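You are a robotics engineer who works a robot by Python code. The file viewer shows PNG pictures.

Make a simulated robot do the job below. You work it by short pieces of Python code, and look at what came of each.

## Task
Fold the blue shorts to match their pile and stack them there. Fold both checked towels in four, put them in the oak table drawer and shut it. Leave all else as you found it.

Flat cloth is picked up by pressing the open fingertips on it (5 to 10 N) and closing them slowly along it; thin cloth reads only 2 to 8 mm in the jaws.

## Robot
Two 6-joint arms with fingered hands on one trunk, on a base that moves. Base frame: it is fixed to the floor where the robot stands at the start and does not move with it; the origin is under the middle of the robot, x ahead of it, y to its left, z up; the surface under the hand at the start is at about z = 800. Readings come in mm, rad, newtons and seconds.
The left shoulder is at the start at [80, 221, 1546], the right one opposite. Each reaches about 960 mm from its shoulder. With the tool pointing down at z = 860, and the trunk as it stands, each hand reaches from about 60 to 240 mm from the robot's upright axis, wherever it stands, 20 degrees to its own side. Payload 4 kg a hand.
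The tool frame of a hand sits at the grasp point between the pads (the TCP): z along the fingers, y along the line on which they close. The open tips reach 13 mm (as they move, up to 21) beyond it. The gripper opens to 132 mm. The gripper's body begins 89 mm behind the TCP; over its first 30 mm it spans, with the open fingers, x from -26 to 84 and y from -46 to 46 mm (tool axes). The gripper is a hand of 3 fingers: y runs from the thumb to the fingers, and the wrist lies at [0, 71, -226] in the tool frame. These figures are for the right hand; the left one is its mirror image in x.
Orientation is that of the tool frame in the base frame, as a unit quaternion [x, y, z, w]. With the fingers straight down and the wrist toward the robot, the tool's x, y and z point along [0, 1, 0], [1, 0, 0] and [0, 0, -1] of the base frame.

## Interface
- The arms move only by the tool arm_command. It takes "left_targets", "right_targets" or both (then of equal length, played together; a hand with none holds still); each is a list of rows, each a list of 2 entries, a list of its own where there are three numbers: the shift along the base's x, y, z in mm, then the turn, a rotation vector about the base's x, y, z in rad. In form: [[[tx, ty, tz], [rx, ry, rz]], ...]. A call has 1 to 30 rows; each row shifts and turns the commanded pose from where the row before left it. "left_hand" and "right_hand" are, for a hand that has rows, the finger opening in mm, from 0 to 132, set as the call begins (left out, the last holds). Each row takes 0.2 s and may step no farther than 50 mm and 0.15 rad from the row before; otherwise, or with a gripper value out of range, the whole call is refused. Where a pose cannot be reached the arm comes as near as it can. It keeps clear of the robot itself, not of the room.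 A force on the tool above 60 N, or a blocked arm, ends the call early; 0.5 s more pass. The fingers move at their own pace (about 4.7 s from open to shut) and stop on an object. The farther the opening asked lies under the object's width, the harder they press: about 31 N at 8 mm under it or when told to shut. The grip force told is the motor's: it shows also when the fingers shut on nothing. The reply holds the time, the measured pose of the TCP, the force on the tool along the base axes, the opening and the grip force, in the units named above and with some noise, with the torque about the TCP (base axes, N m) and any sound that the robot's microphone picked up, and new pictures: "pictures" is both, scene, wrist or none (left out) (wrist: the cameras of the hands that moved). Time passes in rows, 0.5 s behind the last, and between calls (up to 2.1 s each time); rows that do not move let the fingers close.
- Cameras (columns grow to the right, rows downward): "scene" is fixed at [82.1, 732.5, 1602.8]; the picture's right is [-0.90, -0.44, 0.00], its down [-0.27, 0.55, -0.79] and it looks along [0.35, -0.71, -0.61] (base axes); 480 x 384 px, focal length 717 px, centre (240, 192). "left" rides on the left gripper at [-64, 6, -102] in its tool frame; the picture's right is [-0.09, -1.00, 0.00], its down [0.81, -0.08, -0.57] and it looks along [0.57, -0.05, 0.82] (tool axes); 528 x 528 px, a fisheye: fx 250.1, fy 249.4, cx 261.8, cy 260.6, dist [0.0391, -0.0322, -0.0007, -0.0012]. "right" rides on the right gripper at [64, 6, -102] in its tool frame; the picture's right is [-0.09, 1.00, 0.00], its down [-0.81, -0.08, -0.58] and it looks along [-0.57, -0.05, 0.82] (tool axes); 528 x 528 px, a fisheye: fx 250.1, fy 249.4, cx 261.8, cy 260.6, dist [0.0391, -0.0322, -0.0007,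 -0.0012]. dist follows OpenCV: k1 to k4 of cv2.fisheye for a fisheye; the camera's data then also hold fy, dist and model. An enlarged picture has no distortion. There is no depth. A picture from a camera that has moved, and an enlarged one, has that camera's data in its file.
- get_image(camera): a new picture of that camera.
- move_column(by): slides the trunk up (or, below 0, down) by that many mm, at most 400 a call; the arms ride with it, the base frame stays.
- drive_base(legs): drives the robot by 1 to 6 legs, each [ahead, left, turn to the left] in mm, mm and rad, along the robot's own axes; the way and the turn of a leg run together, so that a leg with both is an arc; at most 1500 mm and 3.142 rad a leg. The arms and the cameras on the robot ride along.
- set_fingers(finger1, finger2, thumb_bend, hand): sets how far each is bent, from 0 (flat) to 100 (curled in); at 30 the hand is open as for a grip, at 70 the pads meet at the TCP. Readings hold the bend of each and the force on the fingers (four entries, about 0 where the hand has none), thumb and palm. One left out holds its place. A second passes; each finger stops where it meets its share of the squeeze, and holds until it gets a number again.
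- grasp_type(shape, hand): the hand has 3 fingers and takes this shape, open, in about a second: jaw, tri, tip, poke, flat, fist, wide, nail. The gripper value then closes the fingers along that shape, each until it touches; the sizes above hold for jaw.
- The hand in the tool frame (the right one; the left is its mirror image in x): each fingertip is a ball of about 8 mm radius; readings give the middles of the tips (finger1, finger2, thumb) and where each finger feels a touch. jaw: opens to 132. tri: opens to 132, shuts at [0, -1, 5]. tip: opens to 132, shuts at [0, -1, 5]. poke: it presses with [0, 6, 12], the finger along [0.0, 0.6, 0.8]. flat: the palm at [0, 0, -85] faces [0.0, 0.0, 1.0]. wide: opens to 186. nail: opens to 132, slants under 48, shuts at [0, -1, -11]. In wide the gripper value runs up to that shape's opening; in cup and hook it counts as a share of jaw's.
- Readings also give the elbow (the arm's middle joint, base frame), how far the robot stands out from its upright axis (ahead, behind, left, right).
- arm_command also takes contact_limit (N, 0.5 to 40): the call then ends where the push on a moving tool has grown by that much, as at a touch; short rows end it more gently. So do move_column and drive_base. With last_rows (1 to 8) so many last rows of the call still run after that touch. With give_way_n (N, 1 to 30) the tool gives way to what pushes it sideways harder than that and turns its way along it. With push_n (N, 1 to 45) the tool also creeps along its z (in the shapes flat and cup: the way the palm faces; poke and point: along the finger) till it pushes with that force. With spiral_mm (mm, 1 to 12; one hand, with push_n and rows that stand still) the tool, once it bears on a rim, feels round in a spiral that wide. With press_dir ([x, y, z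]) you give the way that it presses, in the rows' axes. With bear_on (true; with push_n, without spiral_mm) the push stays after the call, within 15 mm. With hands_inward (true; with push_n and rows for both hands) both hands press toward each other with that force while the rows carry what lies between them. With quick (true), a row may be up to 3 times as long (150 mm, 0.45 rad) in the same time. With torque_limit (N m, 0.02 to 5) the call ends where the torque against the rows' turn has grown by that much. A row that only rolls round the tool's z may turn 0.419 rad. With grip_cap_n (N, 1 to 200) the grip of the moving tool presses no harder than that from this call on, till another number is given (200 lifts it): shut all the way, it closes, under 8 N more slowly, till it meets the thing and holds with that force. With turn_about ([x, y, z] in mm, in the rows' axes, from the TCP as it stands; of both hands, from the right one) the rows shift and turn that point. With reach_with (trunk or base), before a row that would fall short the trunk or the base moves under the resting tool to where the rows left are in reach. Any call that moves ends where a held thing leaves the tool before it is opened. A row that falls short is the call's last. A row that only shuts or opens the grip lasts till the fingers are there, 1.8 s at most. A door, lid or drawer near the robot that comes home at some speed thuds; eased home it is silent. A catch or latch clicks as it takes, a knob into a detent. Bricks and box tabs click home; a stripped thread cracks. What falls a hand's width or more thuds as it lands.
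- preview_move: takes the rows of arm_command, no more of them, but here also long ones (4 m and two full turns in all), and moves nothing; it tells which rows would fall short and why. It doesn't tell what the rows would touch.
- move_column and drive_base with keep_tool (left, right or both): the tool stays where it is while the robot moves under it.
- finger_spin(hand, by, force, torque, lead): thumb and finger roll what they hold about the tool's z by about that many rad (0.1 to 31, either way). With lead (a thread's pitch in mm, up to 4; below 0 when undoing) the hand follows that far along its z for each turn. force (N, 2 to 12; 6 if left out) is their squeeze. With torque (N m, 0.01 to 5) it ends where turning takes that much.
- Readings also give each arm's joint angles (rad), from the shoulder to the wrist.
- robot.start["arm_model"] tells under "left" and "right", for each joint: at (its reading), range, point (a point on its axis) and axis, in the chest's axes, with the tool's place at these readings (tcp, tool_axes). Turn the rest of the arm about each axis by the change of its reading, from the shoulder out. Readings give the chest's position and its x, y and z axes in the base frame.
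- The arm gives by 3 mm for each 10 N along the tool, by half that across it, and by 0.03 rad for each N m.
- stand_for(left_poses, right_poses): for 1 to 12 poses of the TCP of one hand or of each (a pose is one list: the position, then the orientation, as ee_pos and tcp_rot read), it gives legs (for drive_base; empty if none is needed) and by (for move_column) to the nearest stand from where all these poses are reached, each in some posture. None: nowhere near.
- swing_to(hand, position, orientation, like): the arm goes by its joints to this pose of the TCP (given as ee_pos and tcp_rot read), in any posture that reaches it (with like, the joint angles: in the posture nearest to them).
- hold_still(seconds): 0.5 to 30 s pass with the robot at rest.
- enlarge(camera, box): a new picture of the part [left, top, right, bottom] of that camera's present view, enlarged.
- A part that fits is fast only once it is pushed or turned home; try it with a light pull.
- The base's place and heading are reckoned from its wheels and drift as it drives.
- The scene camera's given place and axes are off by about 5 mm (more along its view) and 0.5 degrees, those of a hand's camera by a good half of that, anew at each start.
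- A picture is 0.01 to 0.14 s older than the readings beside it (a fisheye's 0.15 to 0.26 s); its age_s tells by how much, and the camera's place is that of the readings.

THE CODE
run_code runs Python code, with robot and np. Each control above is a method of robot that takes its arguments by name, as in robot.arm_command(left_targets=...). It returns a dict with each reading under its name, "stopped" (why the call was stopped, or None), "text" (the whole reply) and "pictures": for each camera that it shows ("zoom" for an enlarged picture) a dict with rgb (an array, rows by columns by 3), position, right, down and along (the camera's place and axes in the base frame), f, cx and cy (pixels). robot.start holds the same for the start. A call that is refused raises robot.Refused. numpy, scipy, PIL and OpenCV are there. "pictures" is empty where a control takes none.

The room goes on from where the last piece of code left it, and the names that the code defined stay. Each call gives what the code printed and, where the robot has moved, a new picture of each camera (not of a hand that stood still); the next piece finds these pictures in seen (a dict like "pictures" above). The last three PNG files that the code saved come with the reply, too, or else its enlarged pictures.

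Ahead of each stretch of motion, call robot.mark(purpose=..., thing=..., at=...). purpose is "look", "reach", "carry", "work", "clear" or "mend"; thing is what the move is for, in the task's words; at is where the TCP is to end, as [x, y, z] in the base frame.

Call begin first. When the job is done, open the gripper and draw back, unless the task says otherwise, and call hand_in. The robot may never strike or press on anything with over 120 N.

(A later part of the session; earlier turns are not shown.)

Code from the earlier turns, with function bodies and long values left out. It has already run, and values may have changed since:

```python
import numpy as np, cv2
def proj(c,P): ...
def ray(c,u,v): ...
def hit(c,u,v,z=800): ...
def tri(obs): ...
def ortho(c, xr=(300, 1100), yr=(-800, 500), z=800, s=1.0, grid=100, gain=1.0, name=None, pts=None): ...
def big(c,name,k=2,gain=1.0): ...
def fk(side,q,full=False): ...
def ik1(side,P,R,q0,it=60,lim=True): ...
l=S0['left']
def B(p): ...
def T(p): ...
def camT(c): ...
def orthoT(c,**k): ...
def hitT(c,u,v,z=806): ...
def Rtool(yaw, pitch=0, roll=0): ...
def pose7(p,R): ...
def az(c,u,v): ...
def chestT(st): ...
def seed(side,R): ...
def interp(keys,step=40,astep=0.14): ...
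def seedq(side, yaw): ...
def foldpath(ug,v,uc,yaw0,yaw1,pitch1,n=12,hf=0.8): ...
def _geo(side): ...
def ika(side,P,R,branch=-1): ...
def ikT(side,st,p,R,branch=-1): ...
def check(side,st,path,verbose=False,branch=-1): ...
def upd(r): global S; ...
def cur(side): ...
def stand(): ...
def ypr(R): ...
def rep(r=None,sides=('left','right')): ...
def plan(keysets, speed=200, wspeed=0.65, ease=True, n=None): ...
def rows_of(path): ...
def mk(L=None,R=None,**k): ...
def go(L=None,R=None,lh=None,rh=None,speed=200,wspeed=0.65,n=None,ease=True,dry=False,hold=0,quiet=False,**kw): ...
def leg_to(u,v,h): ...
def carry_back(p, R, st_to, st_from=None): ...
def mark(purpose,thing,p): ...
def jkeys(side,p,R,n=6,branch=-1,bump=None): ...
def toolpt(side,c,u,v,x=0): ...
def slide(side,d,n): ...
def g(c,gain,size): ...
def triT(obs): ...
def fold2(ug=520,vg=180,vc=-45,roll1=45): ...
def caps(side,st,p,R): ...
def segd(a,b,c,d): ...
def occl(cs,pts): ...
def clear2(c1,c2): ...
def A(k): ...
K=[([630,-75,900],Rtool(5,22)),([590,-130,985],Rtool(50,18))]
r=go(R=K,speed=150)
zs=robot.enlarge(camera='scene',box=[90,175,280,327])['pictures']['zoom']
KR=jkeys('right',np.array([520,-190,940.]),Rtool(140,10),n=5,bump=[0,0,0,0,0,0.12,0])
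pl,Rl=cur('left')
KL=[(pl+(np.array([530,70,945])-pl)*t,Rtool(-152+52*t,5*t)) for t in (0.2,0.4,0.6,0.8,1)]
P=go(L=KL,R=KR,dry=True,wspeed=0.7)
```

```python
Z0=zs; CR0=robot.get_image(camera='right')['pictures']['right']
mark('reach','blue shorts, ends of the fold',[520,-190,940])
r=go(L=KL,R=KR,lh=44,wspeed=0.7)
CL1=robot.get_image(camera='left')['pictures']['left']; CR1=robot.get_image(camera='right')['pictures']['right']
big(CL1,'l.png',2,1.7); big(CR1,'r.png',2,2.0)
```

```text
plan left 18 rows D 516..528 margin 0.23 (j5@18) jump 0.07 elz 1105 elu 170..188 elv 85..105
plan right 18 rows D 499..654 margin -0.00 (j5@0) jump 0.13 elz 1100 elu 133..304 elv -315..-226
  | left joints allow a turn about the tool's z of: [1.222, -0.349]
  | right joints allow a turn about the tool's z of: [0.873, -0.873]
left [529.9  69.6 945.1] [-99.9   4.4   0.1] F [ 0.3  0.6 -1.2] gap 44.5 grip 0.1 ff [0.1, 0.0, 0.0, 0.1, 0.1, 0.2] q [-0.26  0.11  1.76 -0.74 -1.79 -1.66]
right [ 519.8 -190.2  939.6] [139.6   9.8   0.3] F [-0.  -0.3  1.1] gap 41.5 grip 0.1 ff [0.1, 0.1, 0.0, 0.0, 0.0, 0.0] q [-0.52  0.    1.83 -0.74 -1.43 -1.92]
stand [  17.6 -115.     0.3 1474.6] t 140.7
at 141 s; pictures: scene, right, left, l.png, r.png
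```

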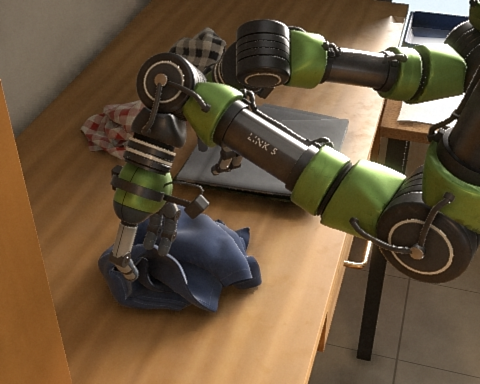

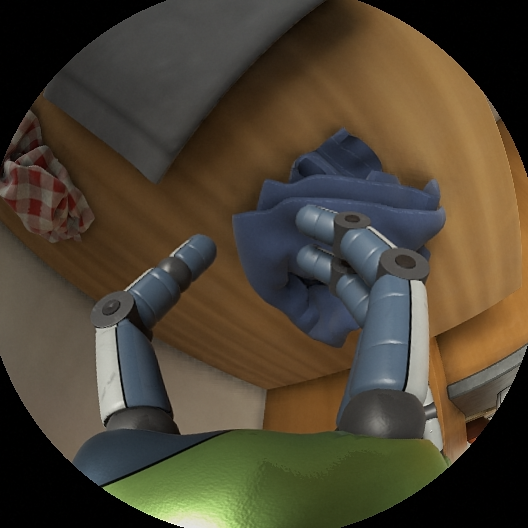

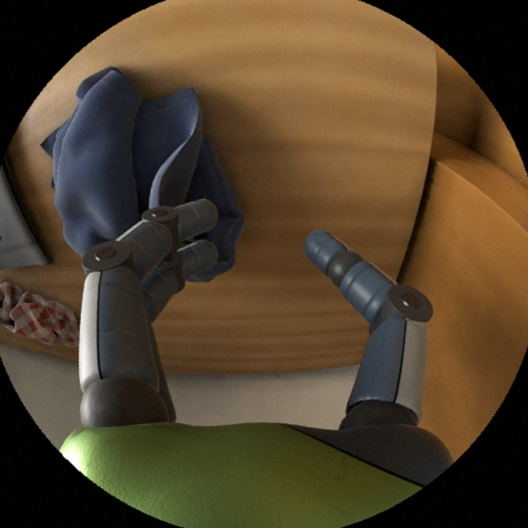

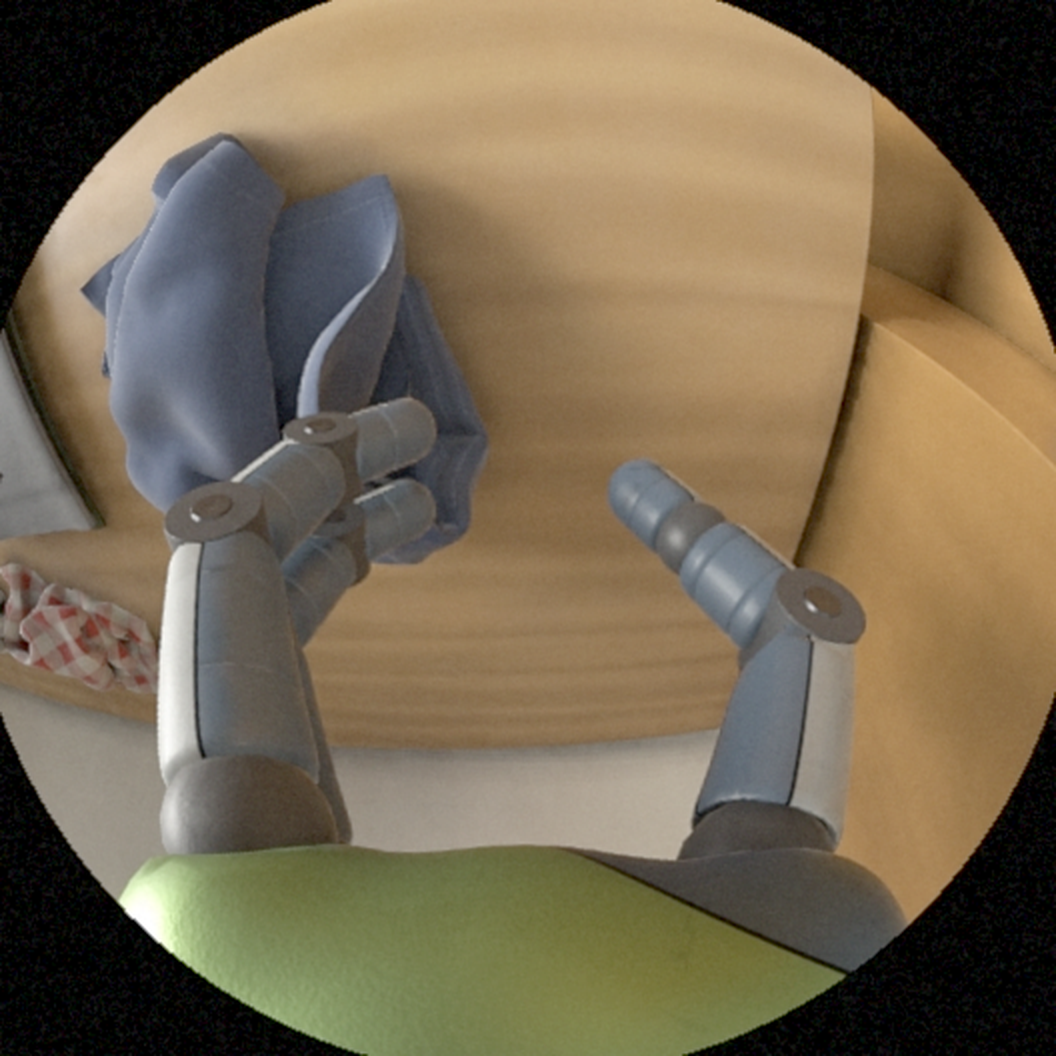

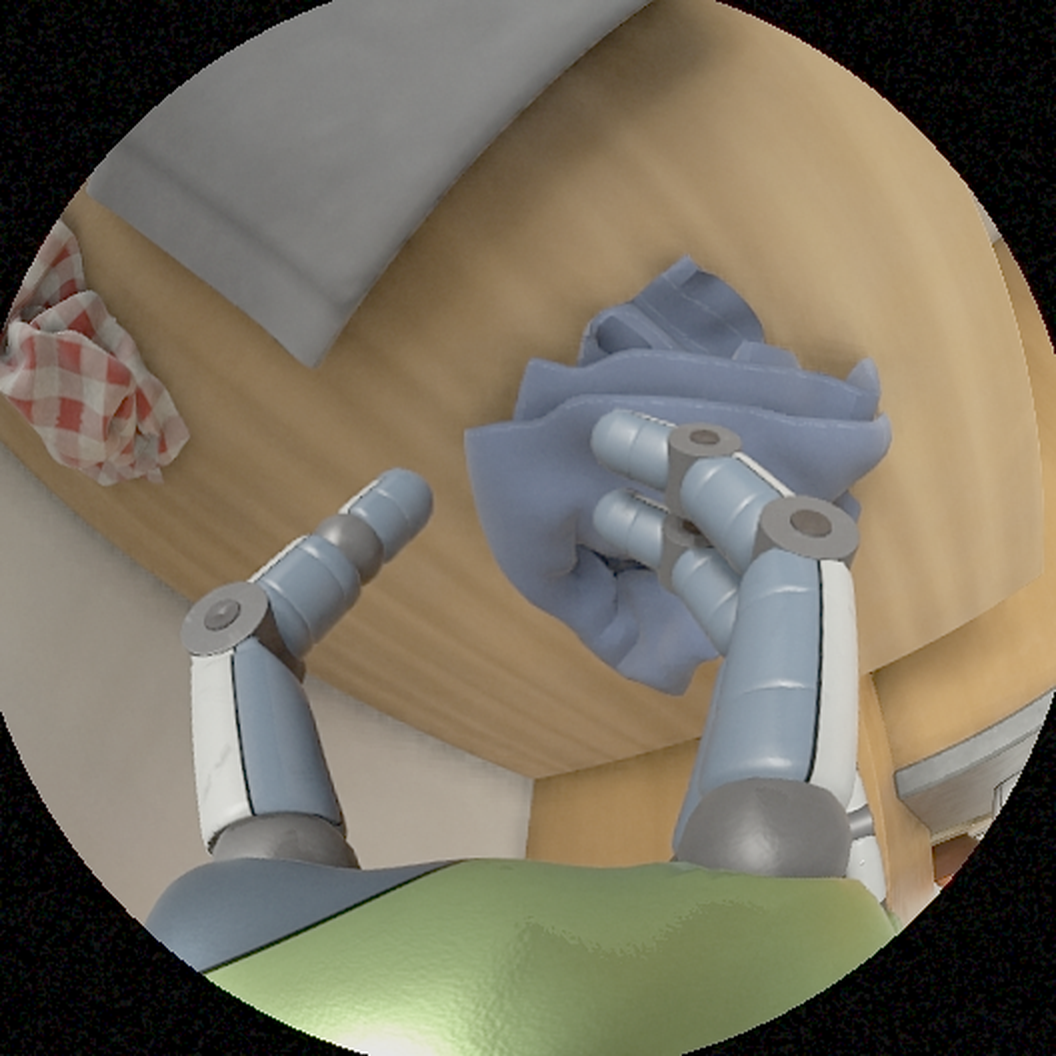

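```python
ZR1=robot.enlarge(camera='right',box=[215,120,375,290])['pictures']['zoom']; big(ZR1,'r.png',2,2.2)
ZL1=robot.enlarge(camera='left',box=[30,50,260,300])['pictures']['zoom']; big(ZL1,'l.png',2,1.8)
orthoT(CR1,xr=(330,730),yr=(-300,150),z=820,s=2,name='o1.png',gain=2.1,grid=50)
```

```text
at 141 s; pictures: r.png, l.png, o1.png
```

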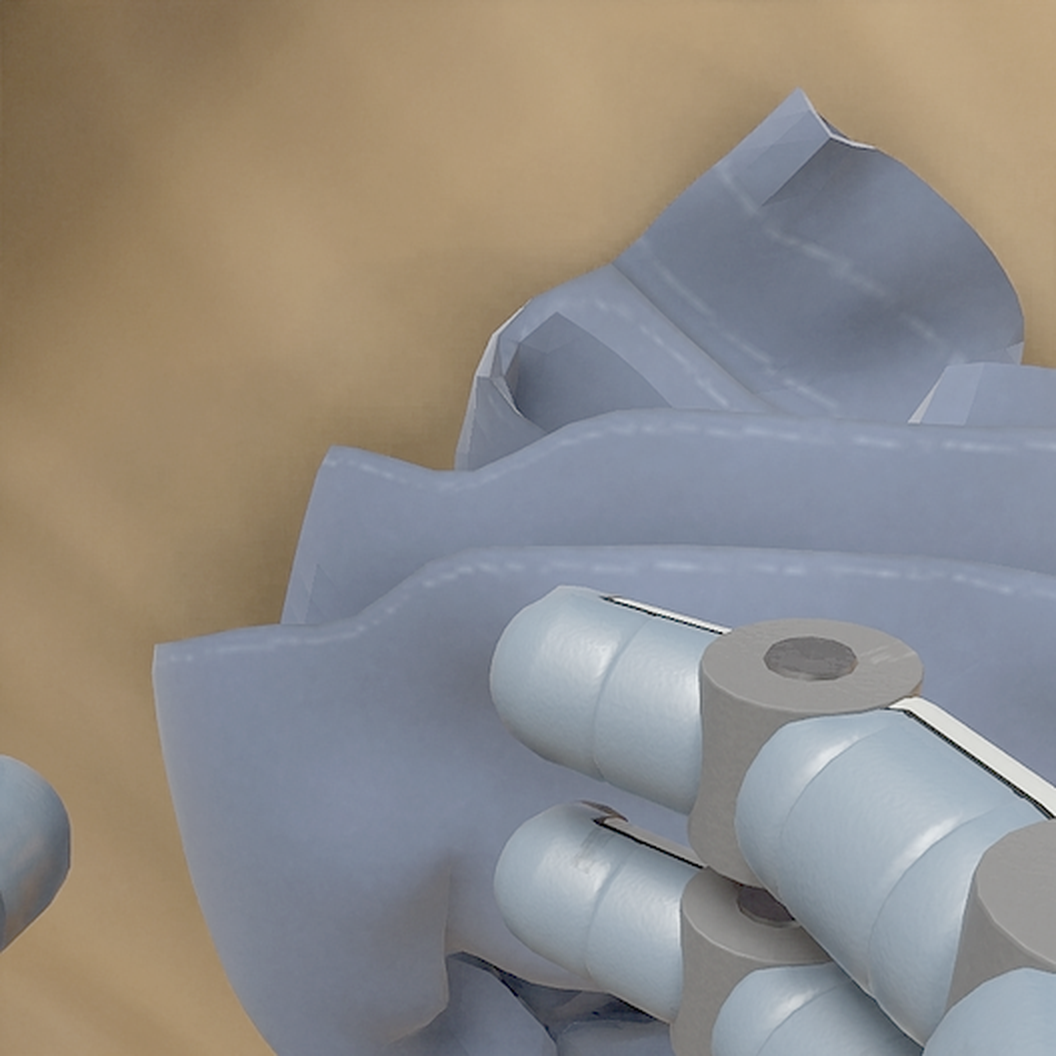

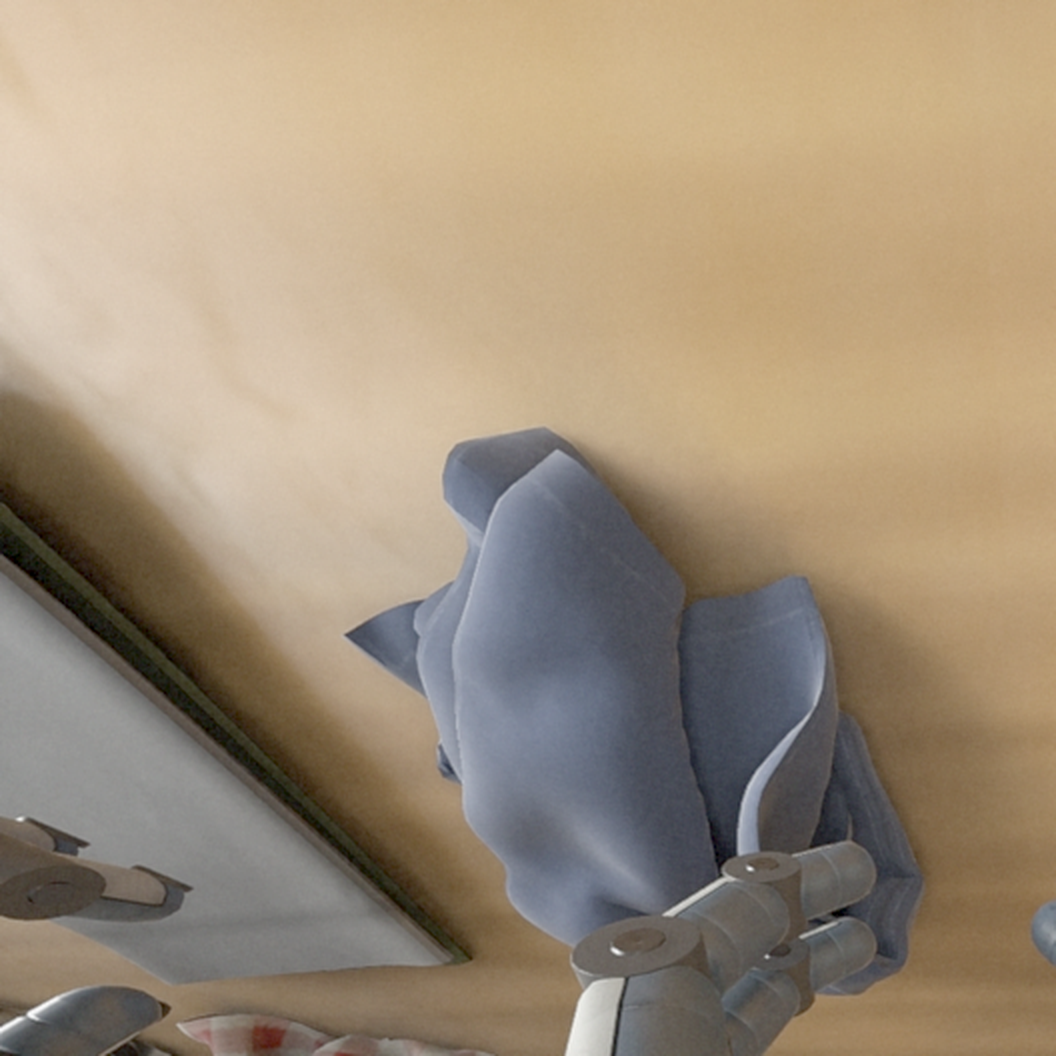

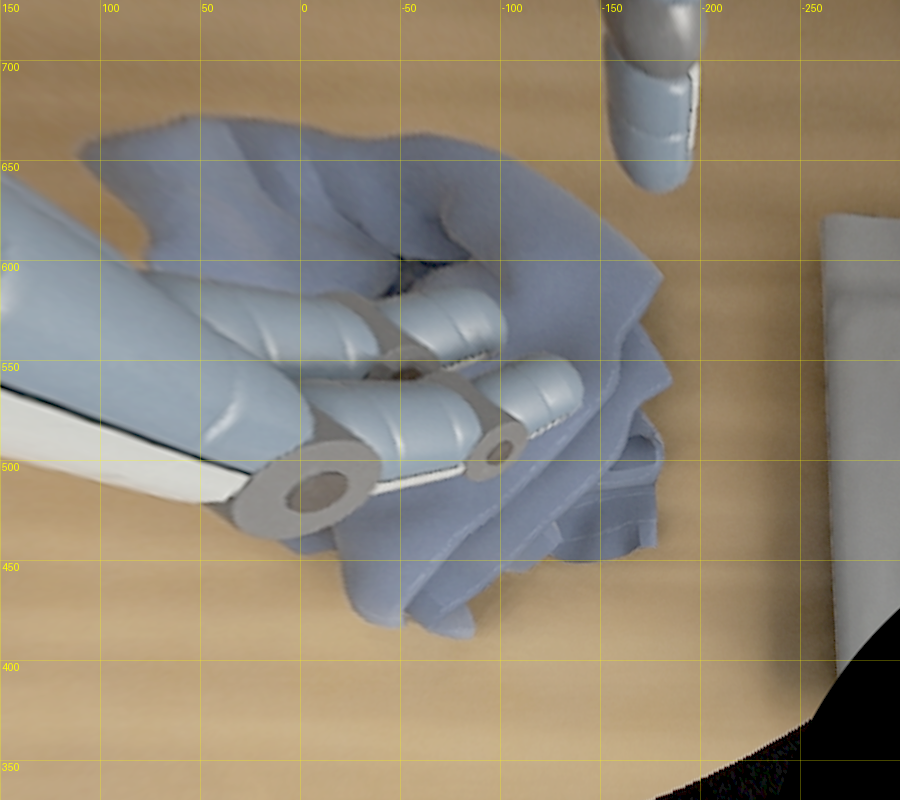

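```python
import os, glob
big(Z0,'a.png',2,1.5); big(CR0,'b.png',2,2.0); big(ZL1,'c.png',2,1.6)
```

```text
at 141 s; pictures: a.png, b.png, c.png
```

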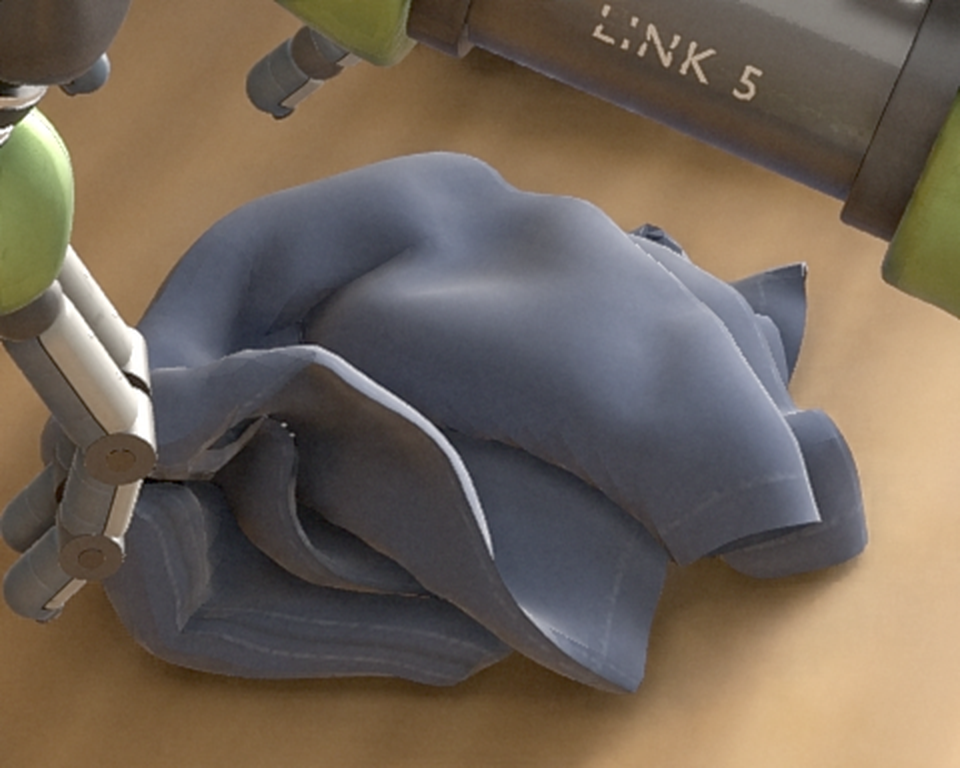

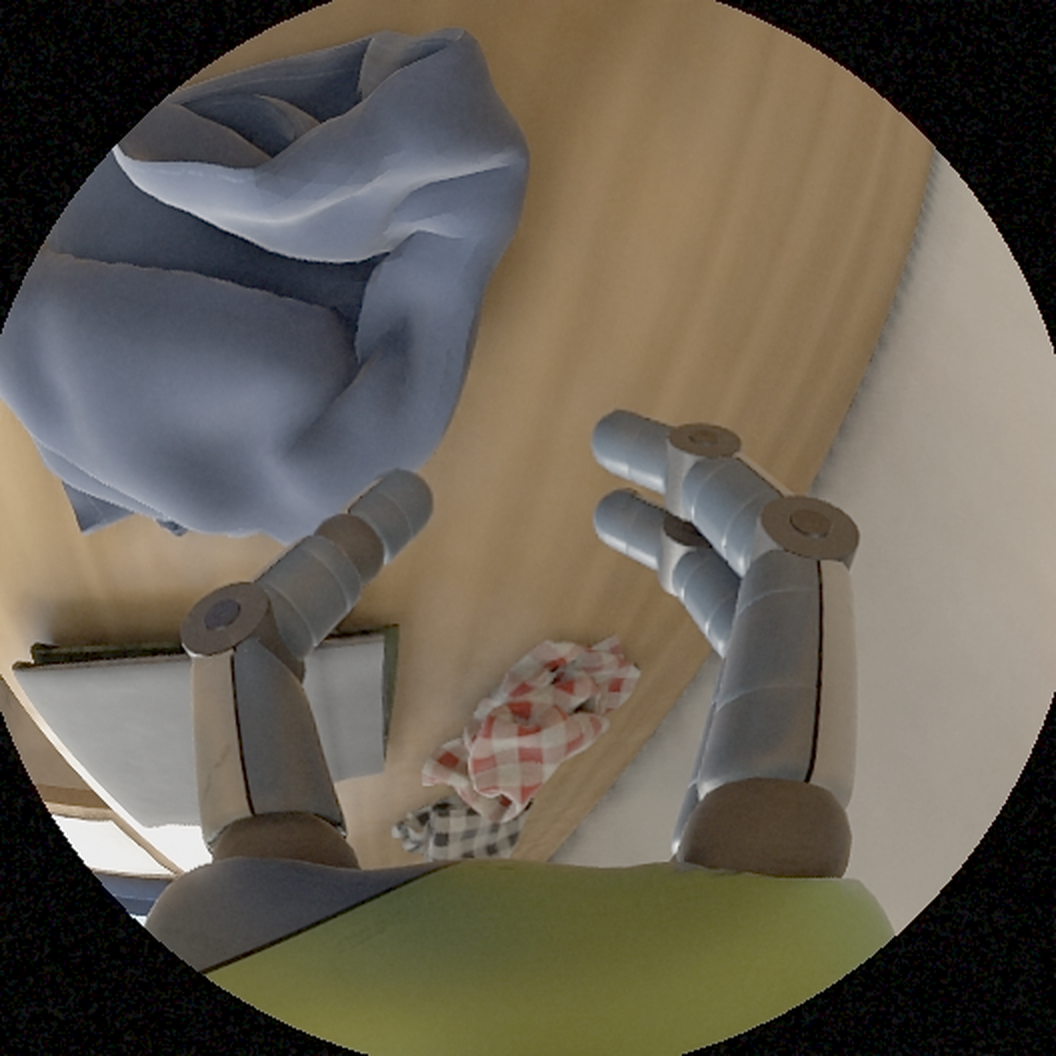

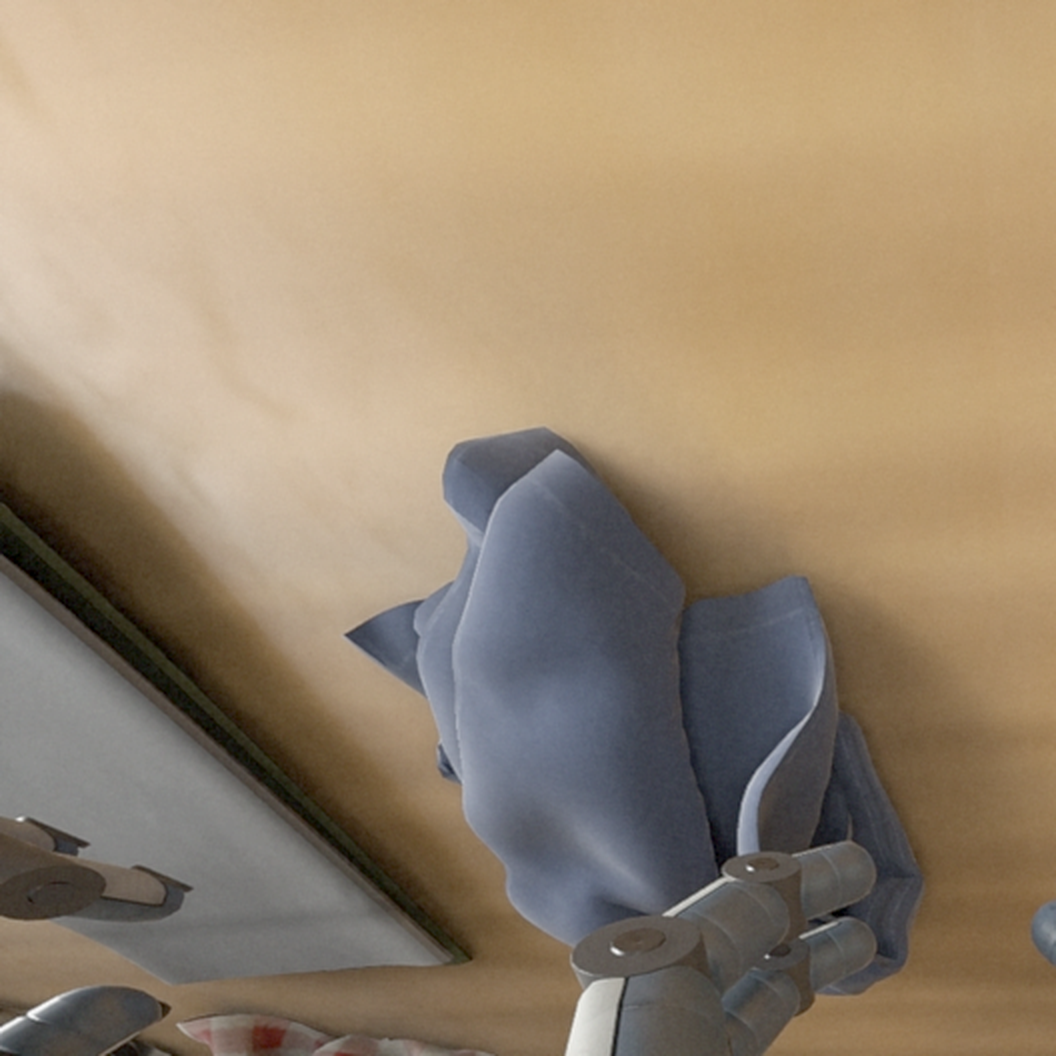

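```python
CL2=robot.get_image(camera='left')['pictures']['left']; CR2=robot.get_image(camera='right')['pictures']['right']; CS2=robot.get_image(camera='scene')['pictures']['scene']
big(CL2,'a.png',2,1.6); big(CR2,'b.png',2,2.0); big(CS2,'c.png',2,1.5)
rep()
```

```text
left [529.9  69.6 945.1] [-99.9   4.4   0.1] F [ 0.3  0.6 -1.2] gap 44.5 grip 0.1 ff [0.1, 0.0, 0.0, 0.1, 0.1, 0.2] q [-0.26  0.11  1.76 -0.74 -1.79 -1.66]
right [ 519.8 -190.2  939.6] [139.6   9.8   0.3] F [-0.  -0.3  1.1] gap 41.5 grip 0.1 ff [0.1, 0.1, 0.0, 0.0, 0.0, 0.0] q [-0.52  0.    1.83 -0.74 -1.43 -1.92]
stand [  17.6 -115.     0.3 1474.6] t 140.7
at 141 s; pictures: a.png, b.png, c.png
```

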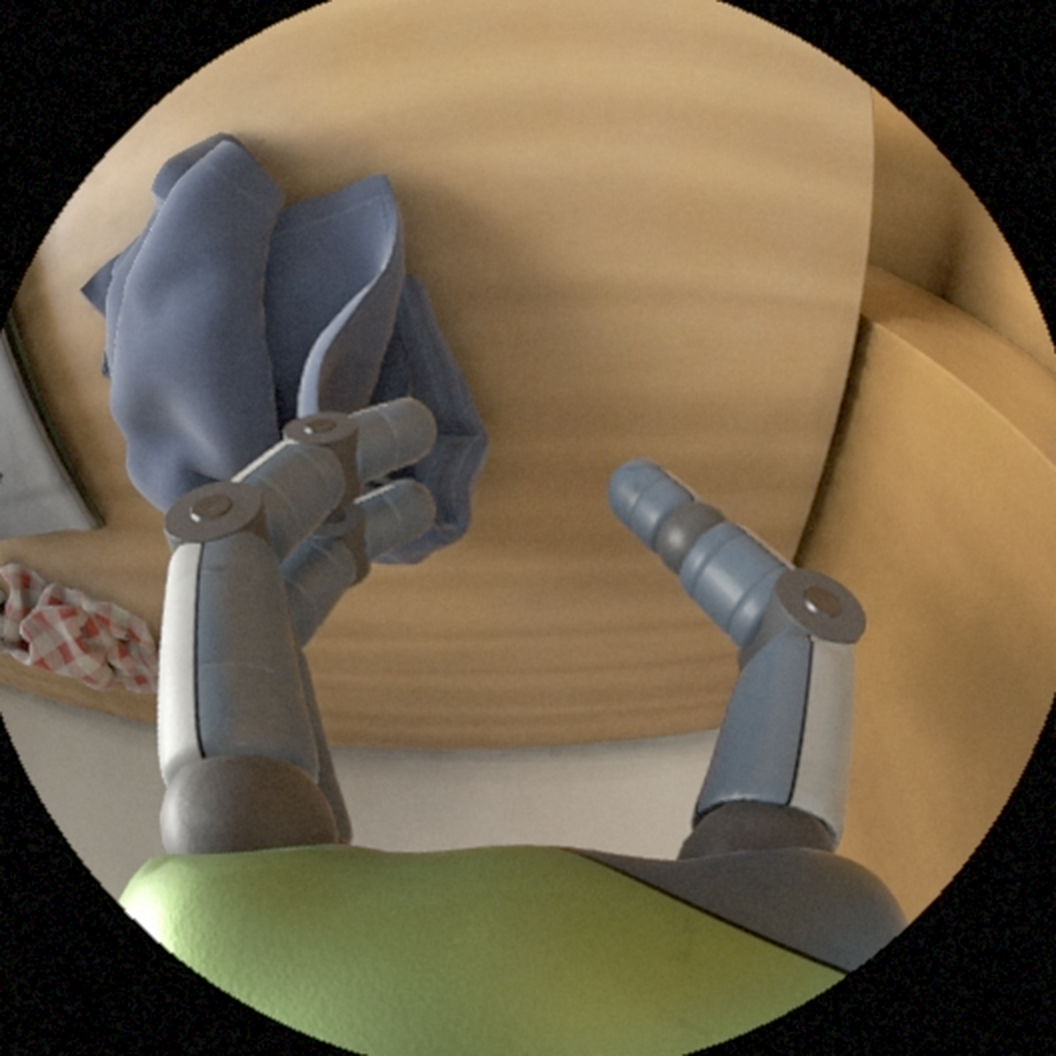

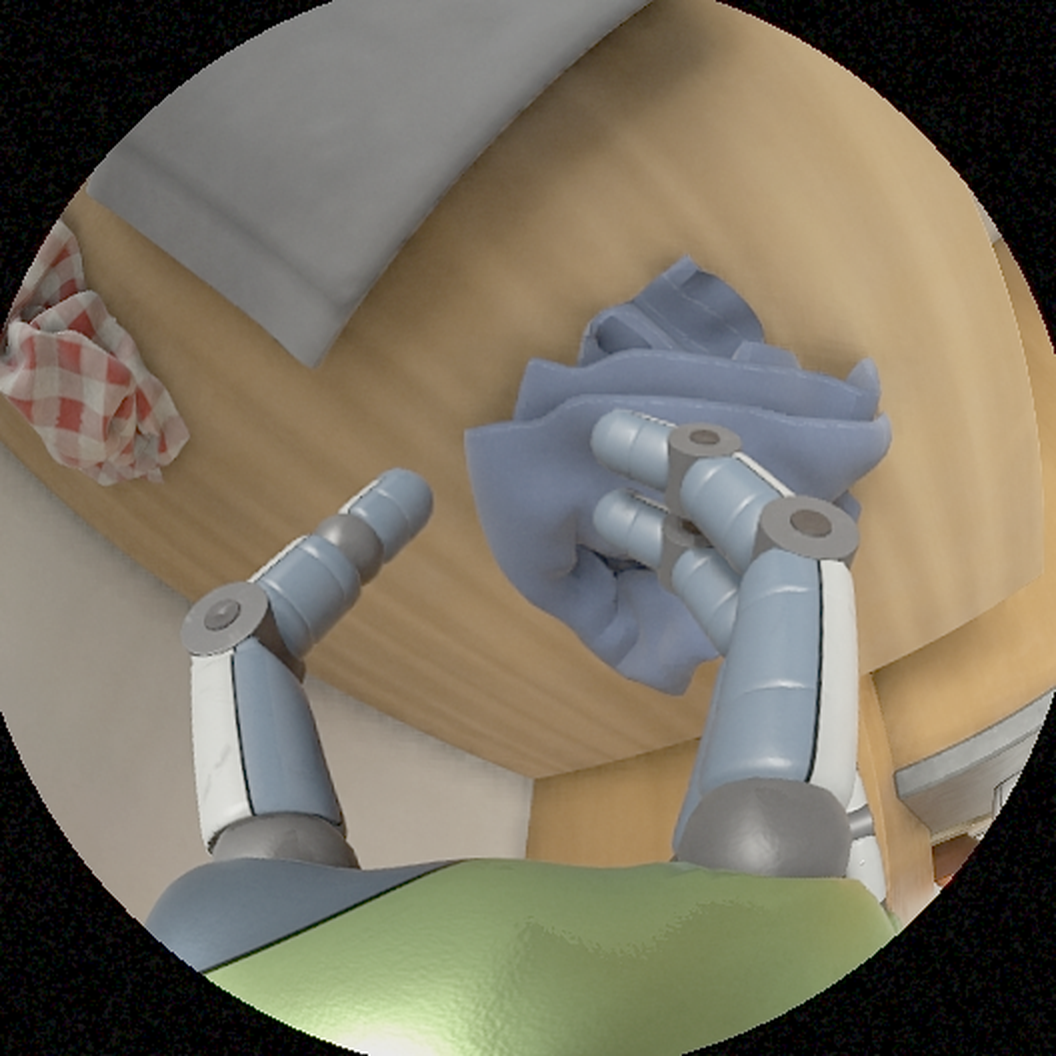

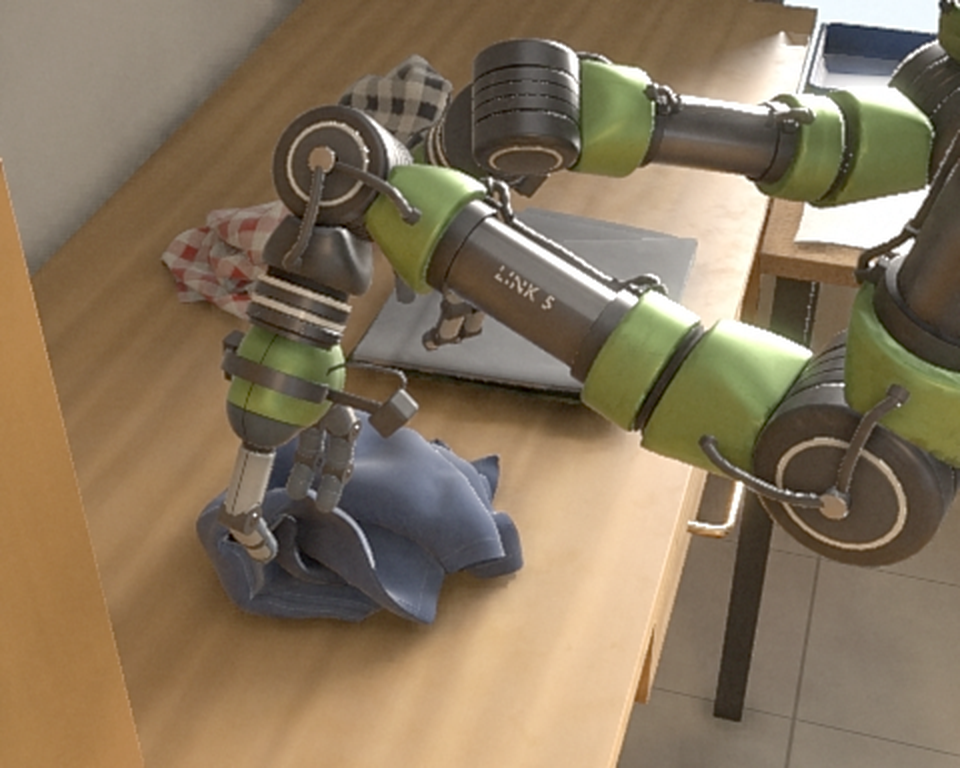

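```python
print('crotch',triT([(Z0,315/2,347/2),(CR0,255/2,170/2)]))
print('crotch b',triT([(Z0,315/2,347/2),(CR0,255/2,170/2),(CS2,310/2,490/2)]))
print('inseam hem corner',triT([(Z0,637/2,690/2),(ZL1,806/2,577/2),(CL2,386/2,177/2)]))
print('outer fold corner',triT([(CR2,467/2,432/2),(CR0,310/2,545/2)]))
Z2=robot.enlarge(camera='scene',box=[85,190,275,330])['pictures']['zoom']
big(Z2,'a.png',2,1.5)
ZL2=robot.enlarge(camera='left',box=[30,55,270,295])['pictures']['zoom']
big(ZL2,'b.png',2,1.6)
big(ZR1,'c.png',2,2.0)
```

```text
crotch (array([557.4, -17.8, 892.7]), array([0. , 0.1]))
crotch b (array([556.1, -18.2, 891.1]), array([1.8, 1.1, 2.7]))
inseam hem corner (array([449.3,  20.6, 818.7]), array([2.8, 1. , 1.9]))
outer fold corner (array([ 578.7, -181.1,  832.5]), array([4.9, 4.9]))
at 141 s; pictures: a.png, b.png, c.png
```

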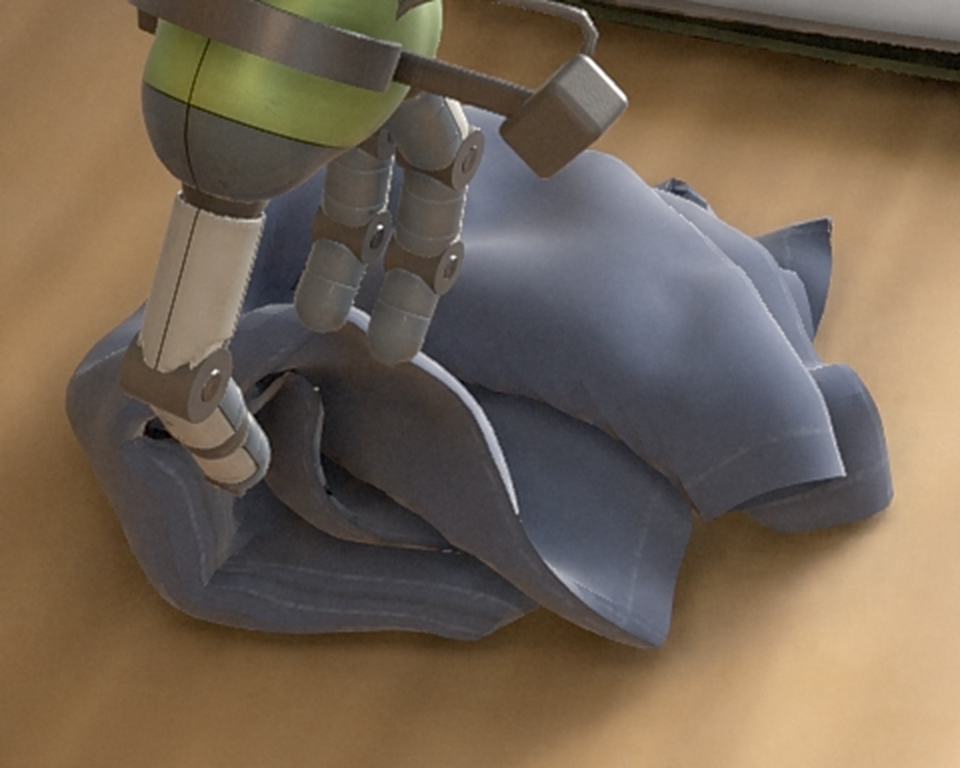

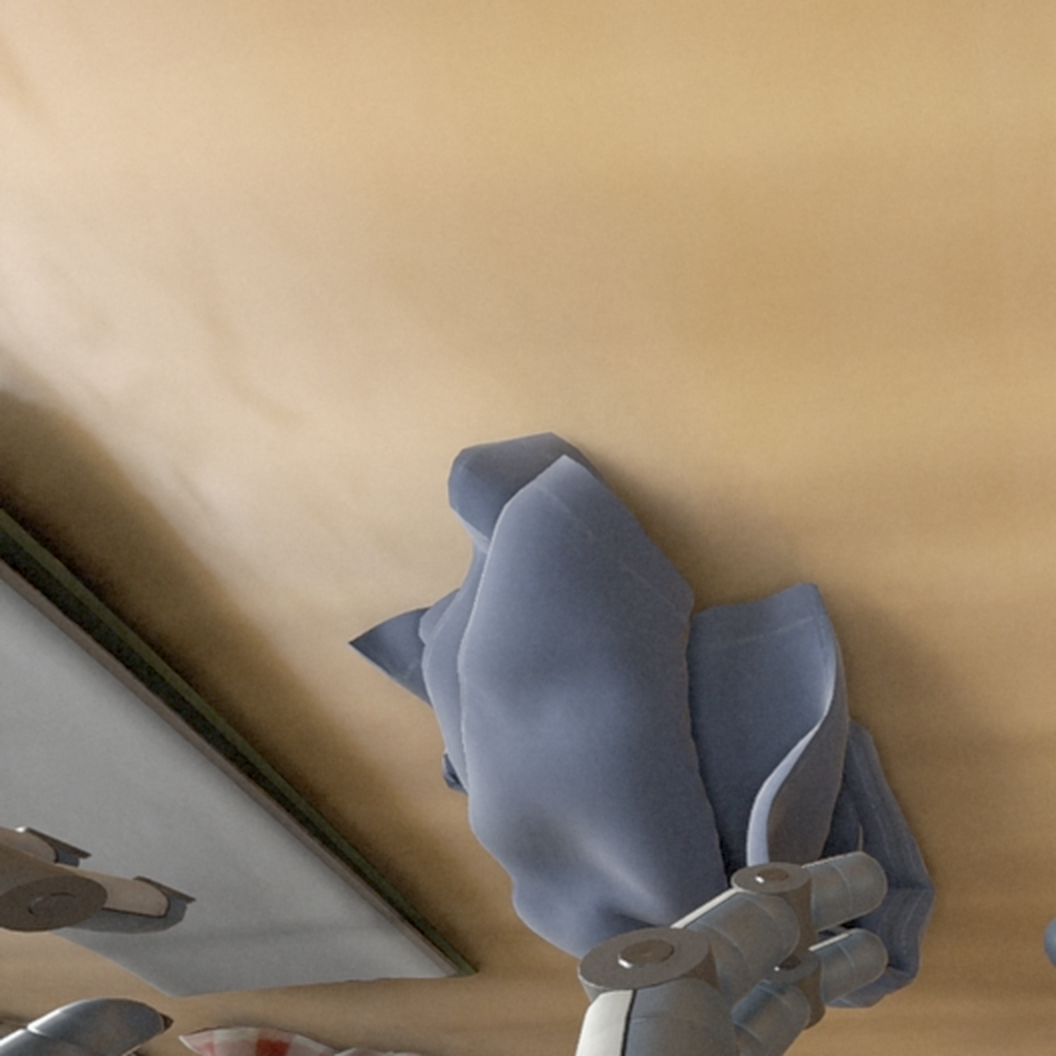

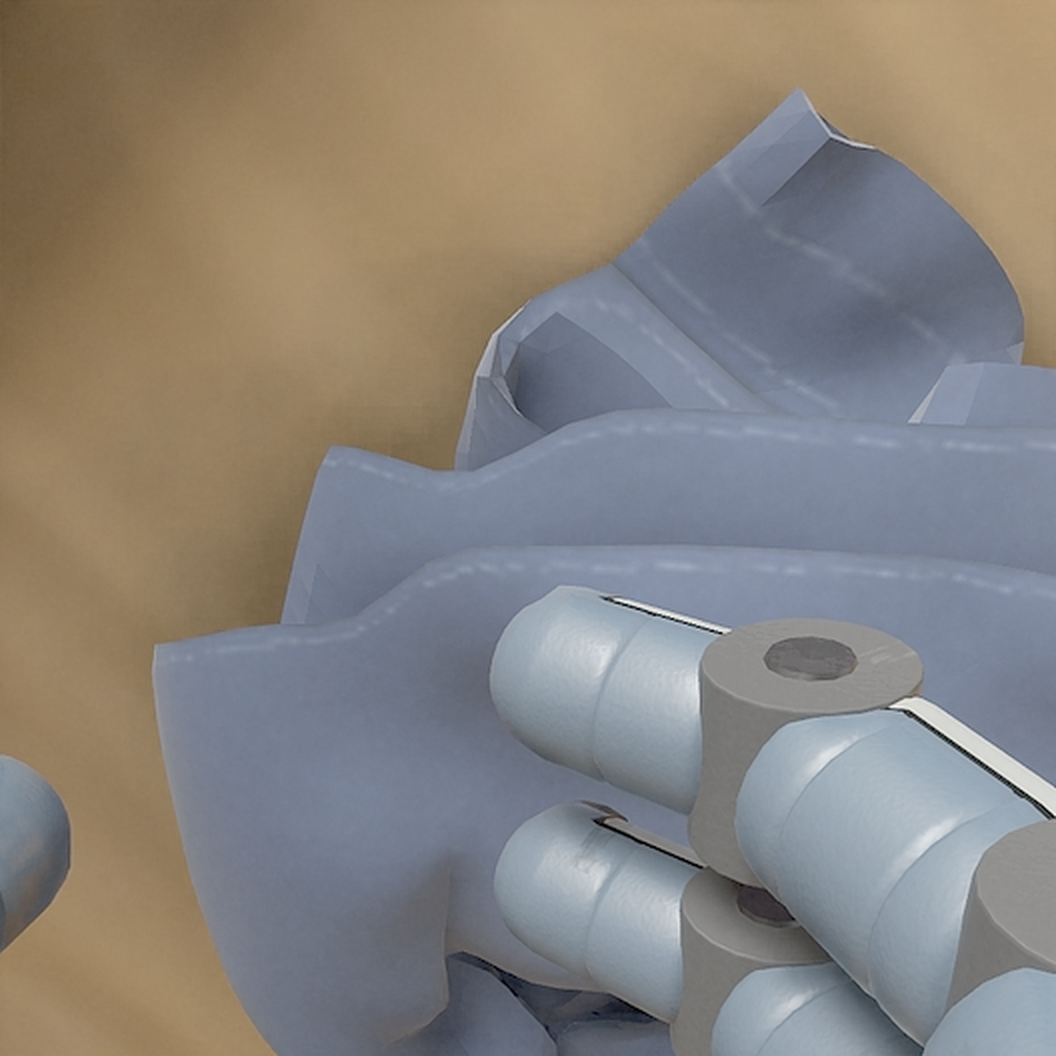

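```python
names=[k for k,v in globals().items() if isinstance(v,dict) and 'rgb' in v]
print(names); print(sorted(glob.glob('*.png')))
from PIL import Image,ImageDraw
W=8; H=(len(names)+W-1)//W
sheet=Image.new('RGB',(W*200,H*200))
for i,k in enumerate(names):
    im=Image.fromarray(np.clip(globals()[k]['rgb']*1.6,0,255).astype(np.uint8)).resize((200,200)); d=ImageDraw.Draw(im); d.text((3,3),k,fill=(255,0,0)); sheet.paste(im,((i%W)*200,(i//W)*200))
sheet.save('a.png')
```

```text
['z1', 'z2', 'z3', 'c', 'l', 'zl', 'zr', 'zl3', 'zt', 'zt2', 'zt3', 'z', 'z4', 'z5', 'M1', 'sc', 'zs1', 'zs2', 'zr2', 'zl2', 'zlb', 'zrb', 'H1', 'zs', 'cr', 'Z0', 'CR0', 'CL1', 'CR1', 'ZR1', 'ZL1', 'CL2', 'CR2', 'CS2', 'Z2', 'ZL2']
['a.png', 'b.png', 'c.png', 'l.png', 'm1.png', 'o1.png', 'o2.png', 'o3.png', 'o_left.png', 'o_right.png', 'o_scene.png', 'r.png', 'r0.png', 's.png', 's_left.png', 's_right.png', 's_scene.png', 'z1.png', 'z2.png', 'z3.png']
at 141 s; pictures: a.png
```

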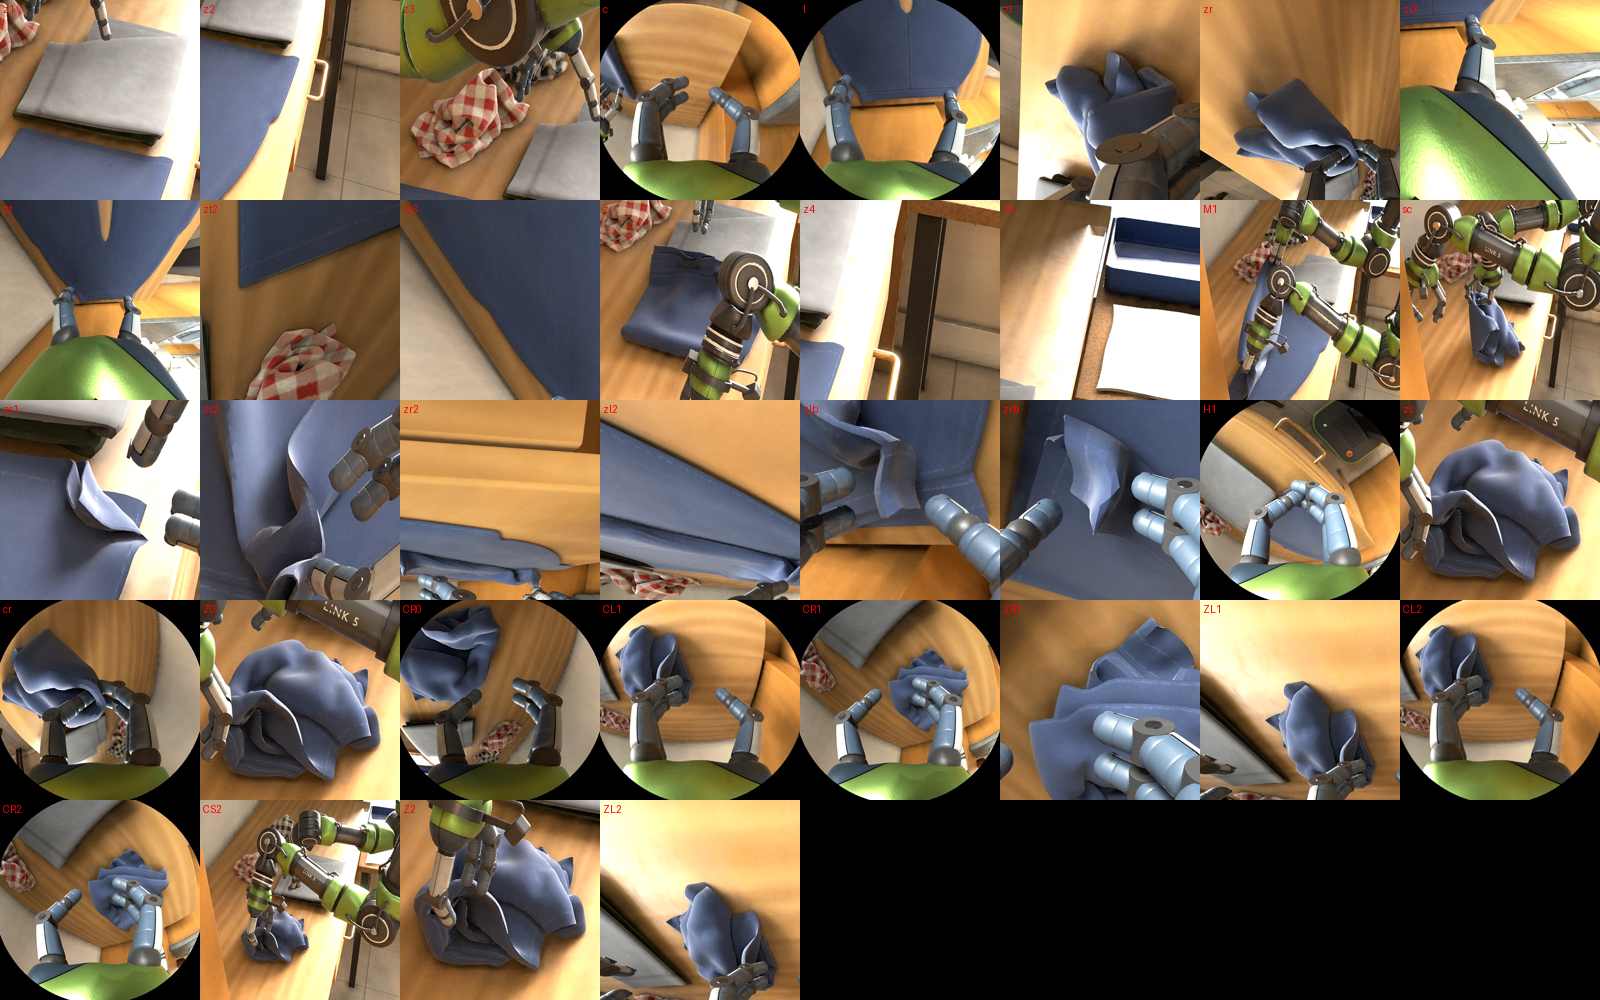

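```python
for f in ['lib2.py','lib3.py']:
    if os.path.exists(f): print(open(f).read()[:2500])
orthoT(robot.start['pictures']['scene'],xr=(280,1000),yr=(-620,300),z=803,s=1.0,name='a.png',gain=1.5,grid=100)
orthoT(l,xr=(280,1000),yr=(-620,300),z=803,s=1.0,name='b.png',gain=1.6,grid=100)
big(zs,'c.png',2,1.7)
```

```text
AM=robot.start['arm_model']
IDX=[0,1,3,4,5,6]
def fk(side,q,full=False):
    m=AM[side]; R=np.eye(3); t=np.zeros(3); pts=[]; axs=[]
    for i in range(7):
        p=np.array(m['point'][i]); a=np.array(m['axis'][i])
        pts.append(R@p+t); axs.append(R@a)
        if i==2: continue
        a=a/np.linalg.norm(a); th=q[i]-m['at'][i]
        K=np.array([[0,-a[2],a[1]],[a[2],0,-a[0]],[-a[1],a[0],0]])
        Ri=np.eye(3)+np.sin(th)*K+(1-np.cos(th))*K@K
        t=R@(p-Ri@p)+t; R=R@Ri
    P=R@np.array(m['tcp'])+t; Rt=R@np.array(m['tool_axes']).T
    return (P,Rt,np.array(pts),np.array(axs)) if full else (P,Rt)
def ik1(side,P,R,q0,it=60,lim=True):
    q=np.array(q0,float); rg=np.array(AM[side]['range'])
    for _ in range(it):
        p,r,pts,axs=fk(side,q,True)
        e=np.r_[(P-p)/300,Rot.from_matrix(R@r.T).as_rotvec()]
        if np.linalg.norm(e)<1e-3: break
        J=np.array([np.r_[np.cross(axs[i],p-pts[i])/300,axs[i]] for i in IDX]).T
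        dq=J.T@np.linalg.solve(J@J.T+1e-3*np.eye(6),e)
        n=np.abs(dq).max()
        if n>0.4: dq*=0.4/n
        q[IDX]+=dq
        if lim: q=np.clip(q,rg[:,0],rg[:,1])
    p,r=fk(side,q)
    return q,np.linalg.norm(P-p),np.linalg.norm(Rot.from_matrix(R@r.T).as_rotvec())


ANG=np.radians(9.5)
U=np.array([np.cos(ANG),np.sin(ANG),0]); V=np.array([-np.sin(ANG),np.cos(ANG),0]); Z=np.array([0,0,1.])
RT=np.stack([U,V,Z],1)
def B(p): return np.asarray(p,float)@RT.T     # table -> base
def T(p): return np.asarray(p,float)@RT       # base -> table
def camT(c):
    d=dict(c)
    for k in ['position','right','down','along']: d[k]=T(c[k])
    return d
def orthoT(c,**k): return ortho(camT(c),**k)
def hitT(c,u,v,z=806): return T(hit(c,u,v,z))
at 141 s; pictures: a.png, b.png, c.png
```

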